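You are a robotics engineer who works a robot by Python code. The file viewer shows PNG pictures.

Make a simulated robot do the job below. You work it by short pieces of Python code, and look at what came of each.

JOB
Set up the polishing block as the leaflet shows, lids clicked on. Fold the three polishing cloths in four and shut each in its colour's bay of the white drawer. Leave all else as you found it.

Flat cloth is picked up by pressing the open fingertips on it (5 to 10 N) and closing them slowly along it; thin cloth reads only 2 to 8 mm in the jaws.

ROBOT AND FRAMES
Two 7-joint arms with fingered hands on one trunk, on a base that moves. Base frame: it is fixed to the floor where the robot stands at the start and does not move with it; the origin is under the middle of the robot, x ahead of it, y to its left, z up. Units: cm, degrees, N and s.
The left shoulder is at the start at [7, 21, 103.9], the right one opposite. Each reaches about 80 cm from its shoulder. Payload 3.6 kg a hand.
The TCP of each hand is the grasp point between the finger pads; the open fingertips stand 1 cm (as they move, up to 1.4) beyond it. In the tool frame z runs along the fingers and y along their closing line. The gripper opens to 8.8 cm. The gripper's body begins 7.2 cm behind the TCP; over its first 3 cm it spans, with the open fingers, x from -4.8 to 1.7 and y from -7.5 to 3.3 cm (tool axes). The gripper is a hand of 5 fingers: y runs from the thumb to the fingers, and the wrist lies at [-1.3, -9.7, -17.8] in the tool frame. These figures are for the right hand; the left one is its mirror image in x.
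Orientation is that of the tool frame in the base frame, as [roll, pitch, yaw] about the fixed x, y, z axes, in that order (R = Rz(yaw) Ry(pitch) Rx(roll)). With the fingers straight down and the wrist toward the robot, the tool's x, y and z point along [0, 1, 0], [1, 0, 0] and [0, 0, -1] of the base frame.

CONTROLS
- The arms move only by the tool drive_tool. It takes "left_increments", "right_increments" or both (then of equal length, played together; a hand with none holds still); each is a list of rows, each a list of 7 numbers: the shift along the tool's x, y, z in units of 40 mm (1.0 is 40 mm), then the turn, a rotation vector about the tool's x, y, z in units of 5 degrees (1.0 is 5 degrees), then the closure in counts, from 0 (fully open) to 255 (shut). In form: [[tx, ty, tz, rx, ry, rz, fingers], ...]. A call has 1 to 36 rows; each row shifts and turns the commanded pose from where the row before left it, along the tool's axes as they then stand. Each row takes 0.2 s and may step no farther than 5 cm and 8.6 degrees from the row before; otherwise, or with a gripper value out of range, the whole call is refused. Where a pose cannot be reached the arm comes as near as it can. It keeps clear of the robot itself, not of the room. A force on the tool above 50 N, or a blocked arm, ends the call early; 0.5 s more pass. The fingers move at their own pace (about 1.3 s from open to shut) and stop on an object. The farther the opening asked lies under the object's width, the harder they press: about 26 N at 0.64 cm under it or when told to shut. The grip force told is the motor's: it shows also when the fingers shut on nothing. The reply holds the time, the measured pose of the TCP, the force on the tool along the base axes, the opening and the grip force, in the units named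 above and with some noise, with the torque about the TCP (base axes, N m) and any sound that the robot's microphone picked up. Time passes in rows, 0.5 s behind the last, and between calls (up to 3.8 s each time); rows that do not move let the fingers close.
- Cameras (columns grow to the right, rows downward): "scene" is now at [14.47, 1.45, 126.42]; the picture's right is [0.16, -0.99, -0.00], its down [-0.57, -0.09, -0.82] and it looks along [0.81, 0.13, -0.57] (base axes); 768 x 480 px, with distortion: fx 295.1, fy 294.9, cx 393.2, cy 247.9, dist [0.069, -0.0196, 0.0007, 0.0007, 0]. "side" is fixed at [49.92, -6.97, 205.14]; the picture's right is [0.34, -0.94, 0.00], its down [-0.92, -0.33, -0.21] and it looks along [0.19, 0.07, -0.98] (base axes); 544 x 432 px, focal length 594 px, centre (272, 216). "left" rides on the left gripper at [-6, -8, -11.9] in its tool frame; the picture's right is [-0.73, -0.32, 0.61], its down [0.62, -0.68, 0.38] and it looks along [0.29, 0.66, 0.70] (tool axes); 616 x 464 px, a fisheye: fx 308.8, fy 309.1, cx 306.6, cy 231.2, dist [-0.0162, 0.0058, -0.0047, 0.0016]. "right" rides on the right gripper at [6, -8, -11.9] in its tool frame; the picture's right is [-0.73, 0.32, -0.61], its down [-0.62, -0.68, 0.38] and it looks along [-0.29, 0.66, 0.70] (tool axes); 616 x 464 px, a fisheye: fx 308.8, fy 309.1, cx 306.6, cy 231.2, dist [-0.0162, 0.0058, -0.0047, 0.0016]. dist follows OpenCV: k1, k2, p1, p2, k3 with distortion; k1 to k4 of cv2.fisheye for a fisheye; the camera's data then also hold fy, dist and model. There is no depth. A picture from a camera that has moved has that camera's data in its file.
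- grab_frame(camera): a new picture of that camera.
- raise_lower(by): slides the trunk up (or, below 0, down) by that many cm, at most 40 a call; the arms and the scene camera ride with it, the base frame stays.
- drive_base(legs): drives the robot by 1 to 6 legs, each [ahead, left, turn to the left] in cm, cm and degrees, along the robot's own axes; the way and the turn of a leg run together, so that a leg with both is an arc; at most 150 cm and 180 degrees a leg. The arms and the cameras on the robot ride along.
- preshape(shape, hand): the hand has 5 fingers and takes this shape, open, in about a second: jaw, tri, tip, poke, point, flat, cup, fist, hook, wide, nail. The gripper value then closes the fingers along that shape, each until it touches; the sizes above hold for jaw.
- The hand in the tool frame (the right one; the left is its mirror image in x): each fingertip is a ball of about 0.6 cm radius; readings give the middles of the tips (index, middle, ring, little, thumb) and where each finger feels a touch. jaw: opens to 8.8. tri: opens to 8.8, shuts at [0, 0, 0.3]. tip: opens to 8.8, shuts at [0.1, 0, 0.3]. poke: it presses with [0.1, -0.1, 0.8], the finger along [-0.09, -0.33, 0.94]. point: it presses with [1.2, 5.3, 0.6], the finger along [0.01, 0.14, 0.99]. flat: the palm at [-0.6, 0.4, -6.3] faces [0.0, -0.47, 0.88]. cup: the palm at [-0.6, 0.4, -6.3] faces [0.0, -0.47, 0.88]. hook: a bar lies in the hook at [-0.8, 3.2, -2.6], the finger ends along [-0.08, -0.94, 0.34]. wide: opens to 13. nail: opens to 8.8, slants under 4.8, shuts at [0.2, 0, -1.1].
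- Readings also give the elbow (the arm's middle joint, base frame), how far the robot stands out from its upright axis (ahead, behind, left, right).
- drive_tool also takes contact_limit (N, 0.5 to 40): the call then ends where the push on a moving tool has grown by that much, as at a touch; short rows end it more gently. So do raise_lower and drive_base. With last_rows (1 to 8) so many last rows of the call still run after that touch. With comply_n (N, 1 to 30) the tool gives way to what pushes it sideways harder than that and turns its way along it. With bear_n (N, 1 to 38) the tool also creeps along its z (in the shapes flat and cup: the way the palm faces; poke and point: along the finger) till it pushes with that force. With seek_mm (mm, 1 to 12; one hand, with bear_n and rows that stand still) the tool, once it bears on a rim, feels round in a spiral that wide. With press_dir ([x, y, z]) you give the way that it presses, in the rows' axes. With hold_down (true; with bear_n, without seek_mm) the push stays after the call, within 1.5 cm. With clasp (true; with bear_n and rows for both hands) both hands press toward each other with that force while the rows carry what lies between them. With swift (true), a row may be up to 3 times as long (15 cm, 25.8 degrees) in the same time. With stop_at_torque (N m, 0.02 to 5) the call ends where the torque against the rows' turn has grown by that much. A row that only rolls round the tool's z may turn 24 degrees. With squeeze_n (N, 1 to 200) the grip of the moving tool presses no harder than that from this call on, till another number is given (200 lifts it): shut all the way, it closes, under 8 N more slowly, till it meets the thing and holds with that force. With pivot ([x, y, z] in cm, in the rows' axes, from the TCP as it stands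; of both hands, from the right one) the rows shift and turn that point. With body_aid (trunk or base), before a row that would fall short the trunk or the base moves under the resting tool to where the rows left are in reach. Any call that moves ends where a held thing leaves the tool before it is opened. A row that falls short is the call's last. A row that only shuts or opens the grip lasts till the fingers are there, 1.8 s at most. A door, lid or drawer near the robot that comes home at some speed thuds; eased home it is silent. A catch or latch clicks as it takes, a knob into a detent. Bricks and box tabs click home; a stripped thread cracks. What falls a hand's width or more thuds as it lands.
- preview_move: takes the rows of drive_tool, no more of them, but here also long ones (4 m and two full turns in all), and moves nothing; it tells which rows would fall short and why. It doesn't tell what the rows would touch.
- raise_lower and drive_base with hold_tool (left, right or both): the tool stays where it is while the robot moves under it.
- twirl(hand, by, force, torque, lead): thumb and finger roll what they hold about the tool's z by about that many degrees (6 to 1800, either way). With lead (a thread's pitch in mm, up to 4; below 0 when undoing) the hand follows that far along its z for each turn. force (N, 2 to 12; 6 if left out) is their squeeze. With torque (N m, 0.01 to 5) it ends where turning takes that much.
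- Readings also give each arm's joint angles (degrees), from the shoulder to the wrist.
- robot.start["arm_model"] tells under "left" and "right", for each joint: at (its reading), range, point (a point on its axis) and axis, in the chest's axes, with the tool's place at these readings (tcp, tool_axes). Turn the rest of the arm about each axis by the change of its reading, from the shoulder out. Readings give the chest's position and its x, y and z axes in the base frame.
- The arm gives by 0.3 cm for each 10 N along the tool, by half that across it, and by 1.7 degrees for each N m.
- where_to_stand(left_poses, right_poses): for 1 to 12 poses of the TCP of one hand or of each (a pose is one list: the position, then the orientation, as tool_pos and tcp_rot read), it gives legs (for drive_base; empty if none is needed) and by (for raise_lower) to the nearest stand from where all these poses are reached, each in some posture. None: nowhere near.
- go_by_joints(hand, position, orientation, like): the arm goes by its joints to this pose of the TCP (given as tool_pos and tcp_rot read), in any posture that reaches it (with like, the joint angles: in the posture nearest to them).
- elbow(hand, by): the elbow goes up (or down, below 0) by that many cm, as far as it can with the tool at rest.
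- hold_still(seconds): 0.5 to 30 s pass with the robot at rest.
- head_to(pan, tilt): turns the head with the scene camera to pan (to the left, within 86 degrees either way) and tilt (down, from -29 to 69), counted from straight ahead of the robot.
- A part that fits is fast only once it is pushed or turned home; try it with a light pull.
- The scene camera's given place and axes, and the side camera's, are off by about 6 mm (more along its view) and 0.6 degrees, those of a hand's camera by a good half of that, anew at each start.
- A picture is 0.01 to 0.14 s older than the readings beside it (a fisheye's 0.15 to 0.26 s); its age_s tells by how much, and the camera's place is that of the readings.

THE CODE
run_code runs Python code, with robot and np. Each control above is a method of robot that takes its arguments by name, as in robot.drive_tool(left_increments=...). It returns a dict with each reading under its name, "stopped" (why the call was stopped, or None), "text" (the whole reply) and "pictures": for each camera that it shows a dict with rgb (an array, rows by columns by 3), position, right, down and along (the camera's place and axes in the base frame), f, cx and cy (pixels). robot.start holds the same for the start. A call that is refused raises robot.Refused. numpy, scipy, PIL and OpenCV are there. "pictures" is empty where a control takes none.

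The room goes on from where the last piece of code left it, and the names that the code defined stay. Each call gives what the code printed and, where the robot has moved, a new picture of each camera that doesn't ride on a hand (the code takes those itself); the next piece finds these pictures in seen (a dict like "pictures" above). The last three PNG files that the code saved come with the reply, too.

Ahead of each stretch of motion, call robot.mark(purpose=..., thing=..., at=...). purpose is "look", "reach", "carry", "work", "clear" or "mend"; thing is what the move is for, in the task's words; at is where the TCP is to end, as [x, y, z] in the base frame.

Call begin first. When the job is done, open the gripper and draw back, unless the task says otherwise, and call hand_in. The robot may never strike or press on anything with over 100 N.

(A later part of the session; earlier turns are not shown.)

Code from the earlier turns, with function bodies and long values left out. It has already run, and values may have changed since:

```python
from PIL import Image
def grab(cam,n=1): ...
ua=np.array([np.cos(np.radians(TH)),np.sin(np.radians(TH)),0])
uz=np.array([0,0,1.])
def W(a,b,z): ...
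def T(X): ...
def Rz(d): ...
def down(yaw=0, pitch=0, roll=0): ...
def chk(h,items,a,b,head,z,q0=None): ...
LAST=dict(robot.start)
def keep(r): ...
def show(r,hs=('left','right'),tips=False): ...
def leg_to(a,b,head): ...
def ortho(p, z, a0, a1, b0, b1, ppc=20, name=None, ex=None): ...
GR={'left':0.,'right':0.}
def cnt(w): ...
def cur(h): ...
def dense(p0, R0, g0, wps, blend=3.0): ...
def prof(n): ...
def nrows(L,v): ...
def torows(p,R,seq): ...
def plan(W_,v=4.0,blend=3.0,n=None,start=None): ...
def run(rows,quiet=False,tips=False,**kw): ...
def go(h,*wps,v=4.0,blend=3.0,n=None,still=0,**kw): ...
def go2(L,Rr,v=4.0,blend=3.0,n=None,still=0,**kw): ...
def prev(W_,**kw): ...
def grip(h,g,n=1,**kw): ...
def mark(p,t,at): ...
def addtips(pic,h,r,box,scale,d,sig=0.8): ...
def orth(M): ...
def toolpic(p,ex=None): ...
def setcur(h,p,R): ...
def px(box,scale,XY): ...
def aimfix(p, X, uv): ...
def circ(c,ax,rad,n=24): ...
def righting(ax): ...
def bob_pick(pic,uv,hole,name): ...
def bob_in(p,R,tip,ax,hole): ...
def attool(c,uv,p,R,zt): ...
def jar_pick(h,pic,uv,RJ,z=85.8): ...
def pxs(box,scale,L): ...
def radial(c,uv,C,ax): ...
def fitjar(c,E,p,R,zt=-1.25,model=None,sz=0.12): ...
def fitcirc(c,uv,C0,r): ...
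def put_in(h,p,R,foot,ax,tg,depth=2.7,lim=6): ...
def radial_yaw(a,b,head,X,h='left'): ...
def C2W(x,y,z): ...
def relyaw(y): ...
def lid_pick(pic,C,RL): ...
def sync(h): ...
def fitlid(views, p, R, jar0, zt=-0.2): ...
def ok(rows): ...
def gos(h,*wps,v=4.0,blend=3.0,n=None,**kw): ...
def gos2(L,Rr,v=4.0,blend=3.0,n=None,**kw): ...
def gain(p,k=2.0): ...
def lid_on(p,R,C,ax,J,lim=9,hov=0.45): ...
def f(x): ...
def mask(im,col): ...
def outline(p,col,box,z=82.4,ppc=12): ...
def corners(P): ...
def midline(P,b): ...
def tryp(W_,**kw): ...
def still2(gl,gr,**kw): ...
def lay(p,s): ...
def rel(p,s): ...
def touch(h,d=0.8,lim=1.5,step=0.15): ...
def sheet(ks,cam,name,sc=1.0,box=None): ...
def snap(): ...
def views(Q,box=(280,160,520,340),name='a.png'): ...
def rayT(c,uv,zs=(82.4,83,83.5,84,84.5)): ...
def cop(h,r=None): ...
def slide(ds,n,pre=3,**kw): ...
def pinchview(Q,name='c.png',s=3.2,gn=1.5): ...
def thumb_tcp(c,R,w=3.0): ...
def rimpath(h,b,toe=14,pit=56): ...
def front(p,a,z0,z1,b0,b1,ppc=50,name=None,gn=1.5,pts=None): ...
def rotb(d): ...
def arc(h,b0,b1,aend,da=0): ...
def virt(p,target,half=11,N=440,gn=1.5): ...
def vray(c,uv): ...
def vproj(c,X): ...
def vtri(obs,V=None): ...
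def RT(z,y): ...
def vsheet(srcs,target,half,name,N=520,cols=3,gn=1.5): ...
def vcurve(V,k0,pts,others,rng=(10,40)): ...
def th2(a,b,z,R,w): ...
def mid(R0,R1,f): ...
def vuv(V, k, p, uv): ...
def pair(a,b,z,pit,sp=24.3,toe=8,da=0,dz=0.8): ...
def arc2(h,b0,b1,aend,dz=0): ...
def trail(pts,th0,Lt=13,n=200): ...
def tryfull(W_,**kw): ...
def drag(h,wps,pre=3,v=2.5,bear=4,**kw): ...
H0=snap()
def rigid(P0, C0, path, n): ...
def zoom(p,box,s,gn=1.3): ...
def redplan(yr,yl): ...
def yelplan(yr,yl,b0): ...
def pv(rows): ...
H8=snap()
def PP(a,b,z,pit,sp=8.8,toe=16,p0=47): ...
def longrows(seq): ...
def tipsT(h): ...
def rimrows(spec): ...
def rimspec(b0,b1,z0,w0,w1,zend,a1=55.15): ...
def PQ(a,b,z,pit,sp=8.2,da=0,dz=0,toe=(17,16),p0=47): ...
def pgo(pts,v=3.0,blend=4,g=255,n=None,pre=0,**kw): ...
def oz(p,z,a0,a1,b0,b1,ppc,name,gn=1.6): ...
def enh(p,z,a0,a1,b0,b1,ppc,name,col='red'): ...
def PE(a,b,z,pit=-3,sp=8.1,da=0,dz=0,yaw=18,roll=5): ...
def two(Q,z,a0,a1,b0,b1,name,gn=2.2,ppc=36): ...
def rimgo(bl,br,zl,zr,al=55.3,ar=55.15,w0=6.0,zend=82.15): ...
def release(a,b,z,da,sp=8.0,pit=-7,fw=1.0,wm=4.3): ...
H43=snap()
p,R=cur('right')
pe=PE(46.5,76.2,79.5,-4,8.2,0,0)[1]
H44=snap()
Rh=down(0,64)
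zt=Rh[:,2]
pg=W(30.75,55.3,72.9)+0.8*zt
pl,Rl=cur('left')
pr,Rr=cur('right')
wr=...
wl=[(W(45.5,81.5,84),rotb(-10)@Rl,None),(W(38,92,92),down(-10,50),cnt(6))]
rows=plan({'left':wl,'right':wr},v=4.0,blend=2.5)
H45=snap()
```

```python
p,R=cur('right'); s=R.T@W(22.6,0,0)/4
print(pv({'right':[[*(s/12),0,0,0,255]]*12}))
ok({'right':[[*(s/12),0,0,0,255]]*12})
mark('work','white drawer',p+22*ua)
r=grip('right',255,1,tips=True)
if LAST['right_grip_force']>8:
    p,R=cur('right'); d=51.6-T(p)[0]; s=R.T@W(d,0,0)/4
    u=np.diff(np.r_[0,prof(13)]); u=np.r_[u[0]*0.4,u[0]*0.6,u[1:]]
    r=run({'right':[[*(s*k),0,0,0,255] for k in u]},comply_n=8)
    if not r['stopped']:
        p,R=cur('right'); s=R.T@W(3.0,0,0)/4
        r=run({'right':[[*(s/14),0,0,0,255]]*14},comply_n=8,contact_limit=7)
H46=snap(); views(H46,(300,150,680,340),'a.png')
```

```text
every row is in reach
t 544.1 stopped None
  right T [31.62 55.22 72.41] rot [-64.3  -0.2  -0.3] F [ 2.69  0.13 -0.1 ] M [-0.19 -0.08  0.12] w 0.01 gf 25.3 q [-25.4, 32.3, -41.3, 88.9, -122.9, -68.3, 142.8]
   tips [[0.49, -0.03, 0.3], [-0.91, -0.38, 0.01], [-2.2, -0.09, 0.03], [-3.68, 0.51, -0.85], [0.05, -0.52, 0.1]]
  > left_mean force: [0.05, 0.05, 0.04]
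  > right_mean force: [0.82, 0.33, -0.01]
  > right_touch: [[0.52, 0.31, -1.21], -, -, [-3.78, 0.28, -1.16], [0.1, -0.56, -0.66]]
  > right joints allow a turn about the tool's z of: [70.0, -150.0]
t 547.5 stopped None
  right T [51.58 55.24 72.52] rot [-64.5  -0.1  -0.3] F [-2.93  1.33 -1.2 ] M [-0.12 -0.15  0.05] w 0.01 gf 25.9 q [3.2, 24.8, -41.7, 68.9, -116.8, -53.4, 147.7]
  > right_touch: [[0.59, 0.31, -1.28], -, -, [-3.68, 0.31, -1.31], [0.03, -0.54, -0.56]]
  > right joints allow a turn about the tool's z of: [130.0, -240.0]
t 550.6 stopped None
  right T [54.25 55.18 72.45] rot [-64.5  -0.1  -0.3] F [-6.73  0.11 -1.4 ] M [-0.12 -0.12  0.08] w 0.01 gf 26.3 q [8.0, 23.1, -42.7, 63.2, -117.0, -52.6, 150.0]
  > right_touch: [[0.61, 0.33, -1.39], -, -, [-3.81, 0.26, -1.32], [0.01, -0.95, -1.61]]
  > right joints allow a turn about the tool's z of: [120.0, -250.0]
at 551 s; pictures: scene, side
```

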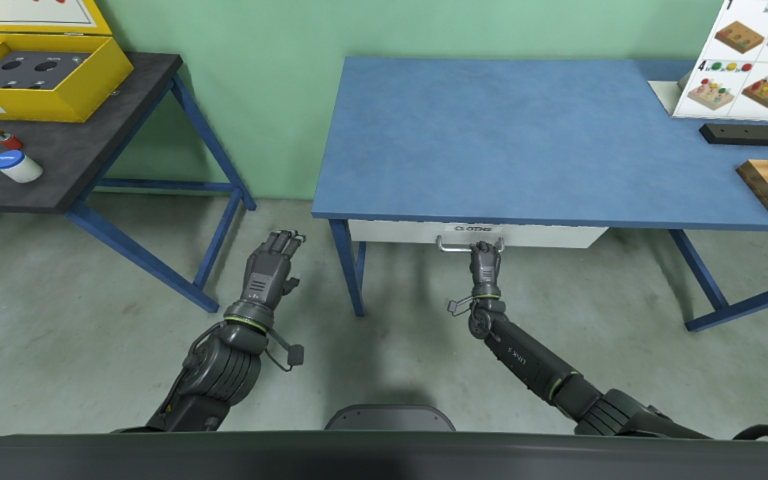

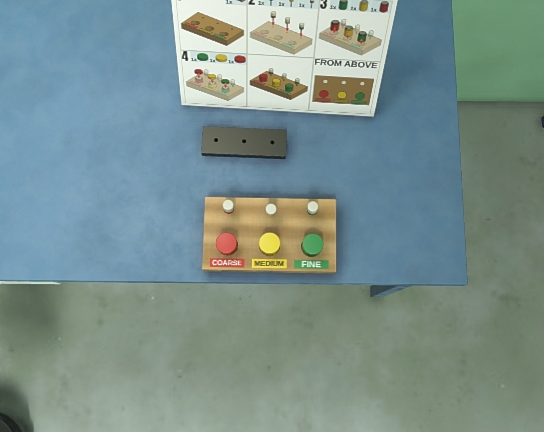

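```python
p,R=cur('right')
mark('clear','white drawer',W(38,53,84))
GR['right']=cnt(4.2)
rows=plan({'right':[(p-5.5*R[:,2],R,cnt(4.4)),(W(38,52,85),down(4,56),cnt(8))]},v=3.5,blend=3); ok(rows)
rows['right']=[[0.]*6+[cnt(4.2)]]+rows['right']
rows['left']=[[0.]*6+[float(g)] for g in np.linspace(cnt(5.4),cnt(8),len(rows['right']))]
r=run(rows)
H47=snap(); sd=grab('side',4); sc=grab('scene',6)
ims=[]
for q in (sc,H47['right']):
    ortho(q,73.1,49,60,44,68,36,'/tmp/t.png'); ims.append(np.array(Image.open('/tmp/t.png')))
ortho(H8['scene'],73.1,49,60,44,68,36,'/tmp/t.png'); ims.append(np.array(Image.open('/tmp/t.png')))
ortho(H8['left'],73.1,49,60,44,68,36,'/tmp/t.png'); ims.append(np.array(Image.open('/tmp/t.png')))
Image.fromarray(np.vstack([np.hstack(ims[:2]),np.hstack(ims[2:])])).save('a.png')
Image.fromarray(np.hstack([zoom(sd,(0,250,120,330),6,1.0),zoom({'rgb':np.array(H0.get('side',sd)['rgb'])},(170,0,420,290),480/290,1.0)[:480]])).save('b.png')
Image.fromarray(zoom(sd,(170,0,420,290),4,1.0)).save('c.png')
```

```text
t 555.2 stopped None
  right T [38.57 52.07 85.29] rot [-55.6   1.9  -3.4] F [ 0.38 -0.13  0.5 ] M [0.02 0.   0.01] w 8.04 gf 0.1 q [-33.2, 48.1, -23.1, 124.3, -91.6, -44.0, 119.3]
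  left T [38.04 92.26 91.93] rot [-50.   -4.7   9.5] F [0.83 0.24 0.3 ] M [-0.03 -0.01  0.  ] w 8.02 gf 0.0 q [-34.7, 28.0, -11.5, 140.8, -40.0, -21.0, 54.8]
  > left joints allow a turn about the tool's z of: [70.0, -40.0]
  > right joints allow a turn about the tool's z of: [120.0, -80.0]
at 555 s; pictures: scene, side, a.png, b.png, c.png
```

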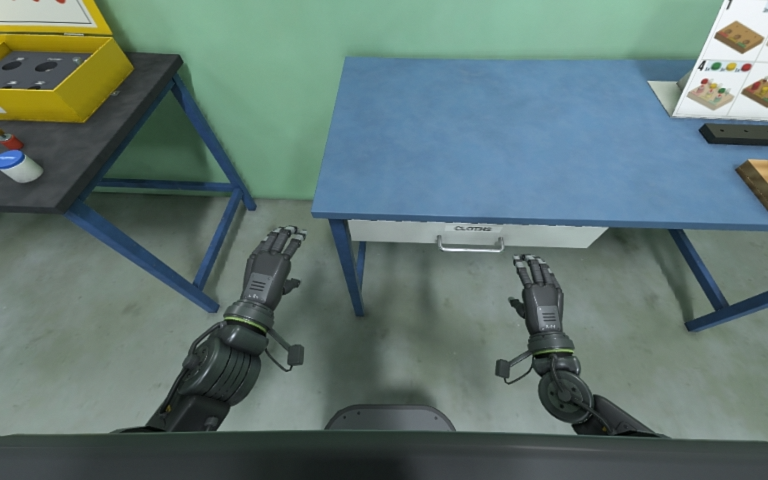

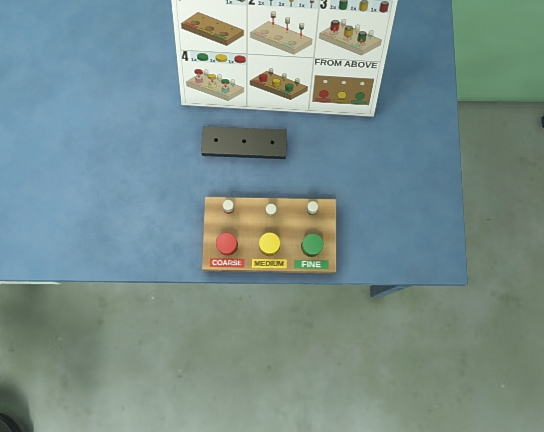

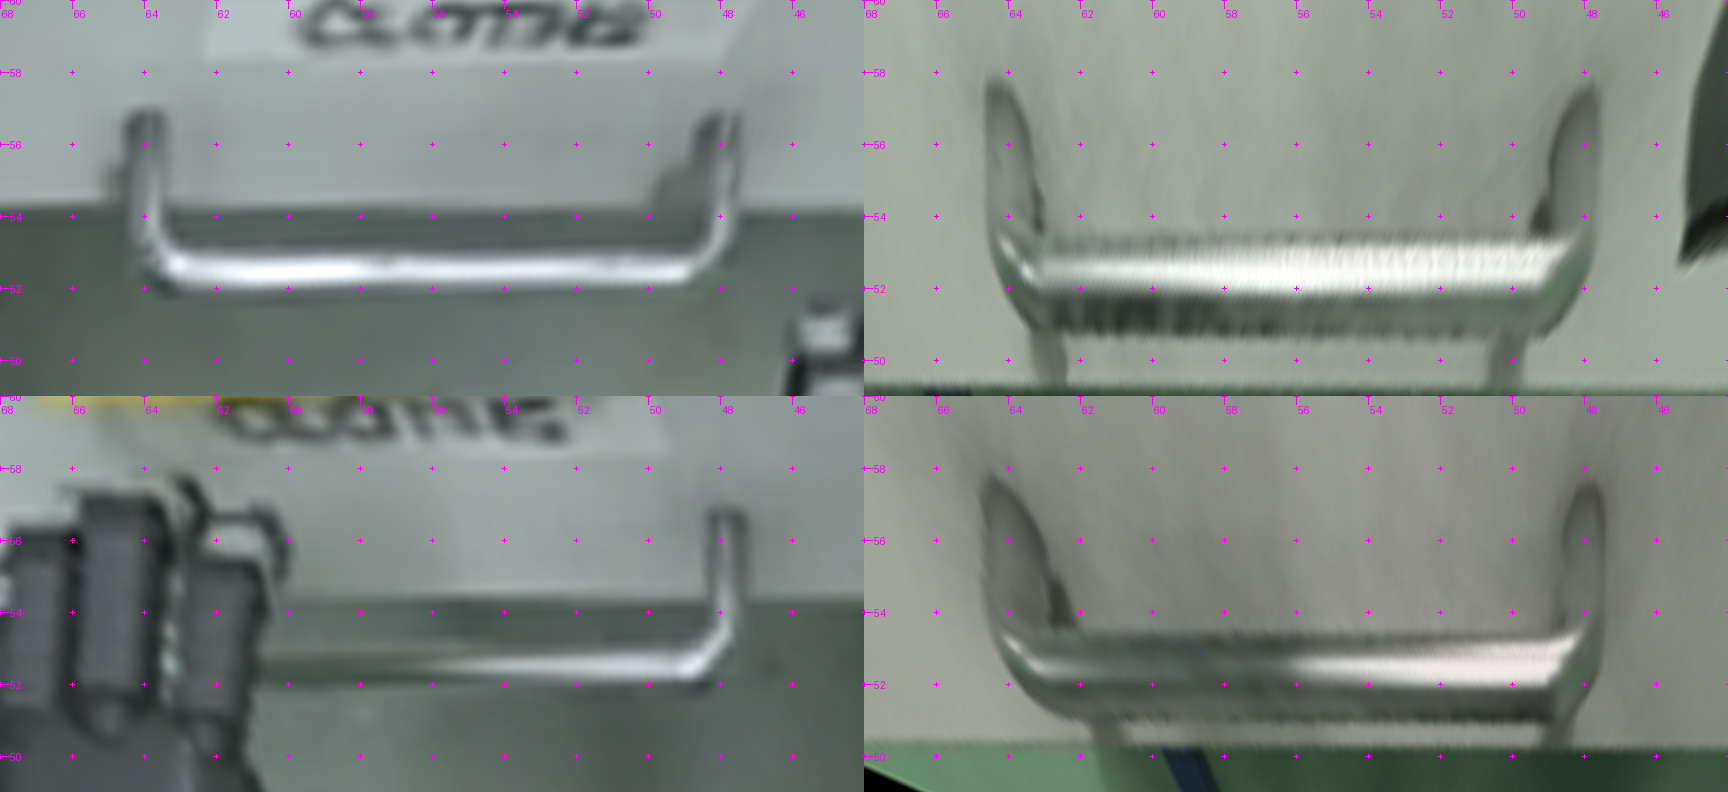

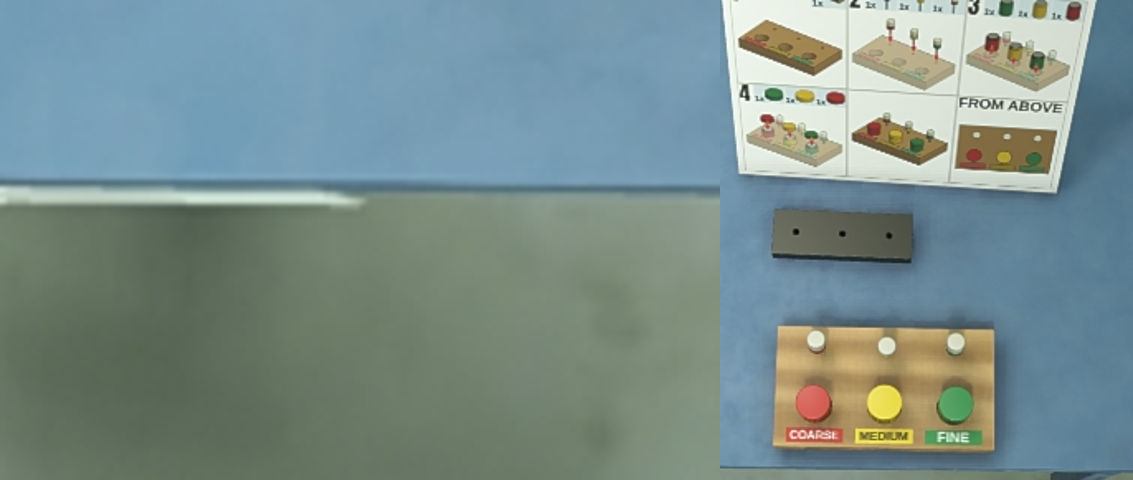

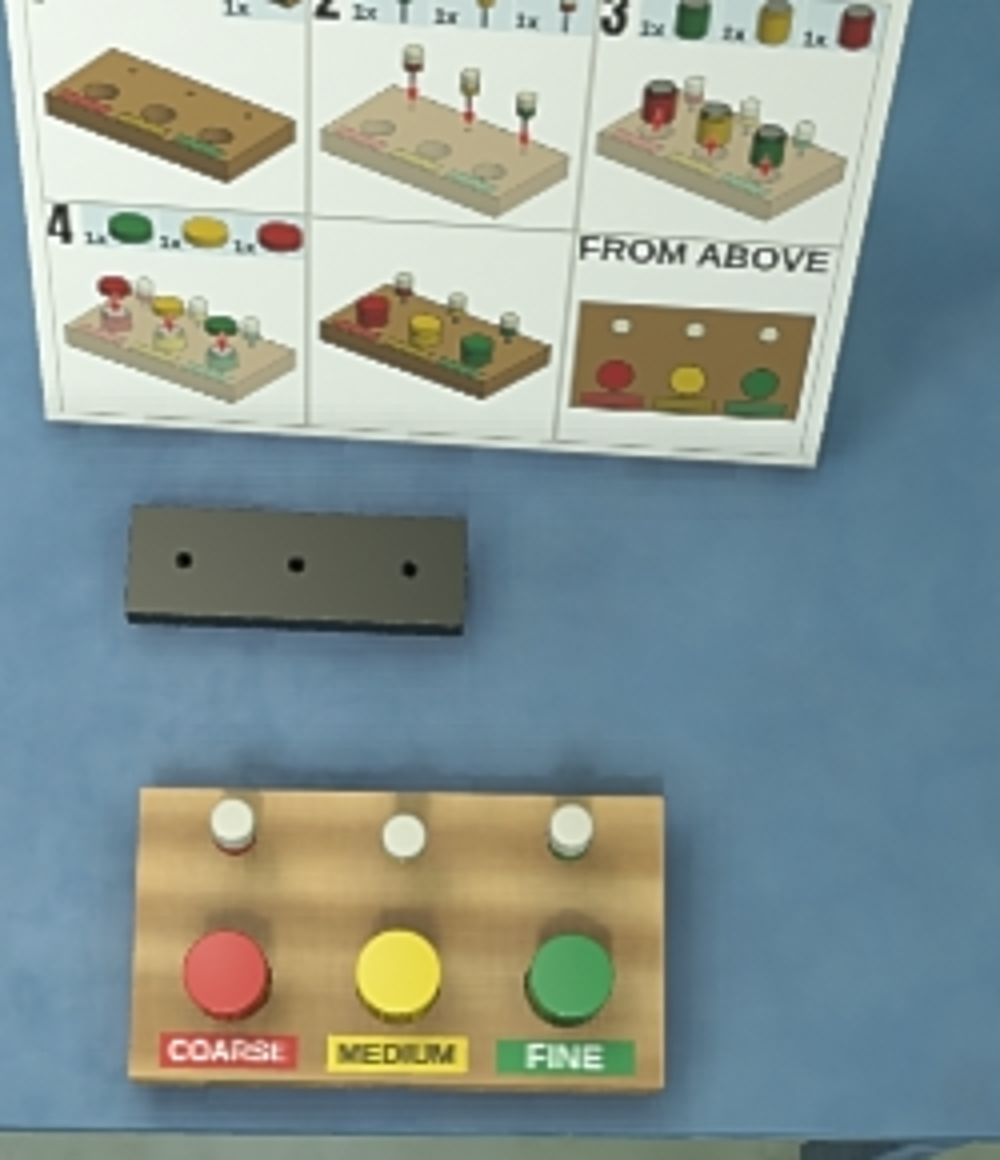

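Request:
hand_in()

```text
Handed in.
```

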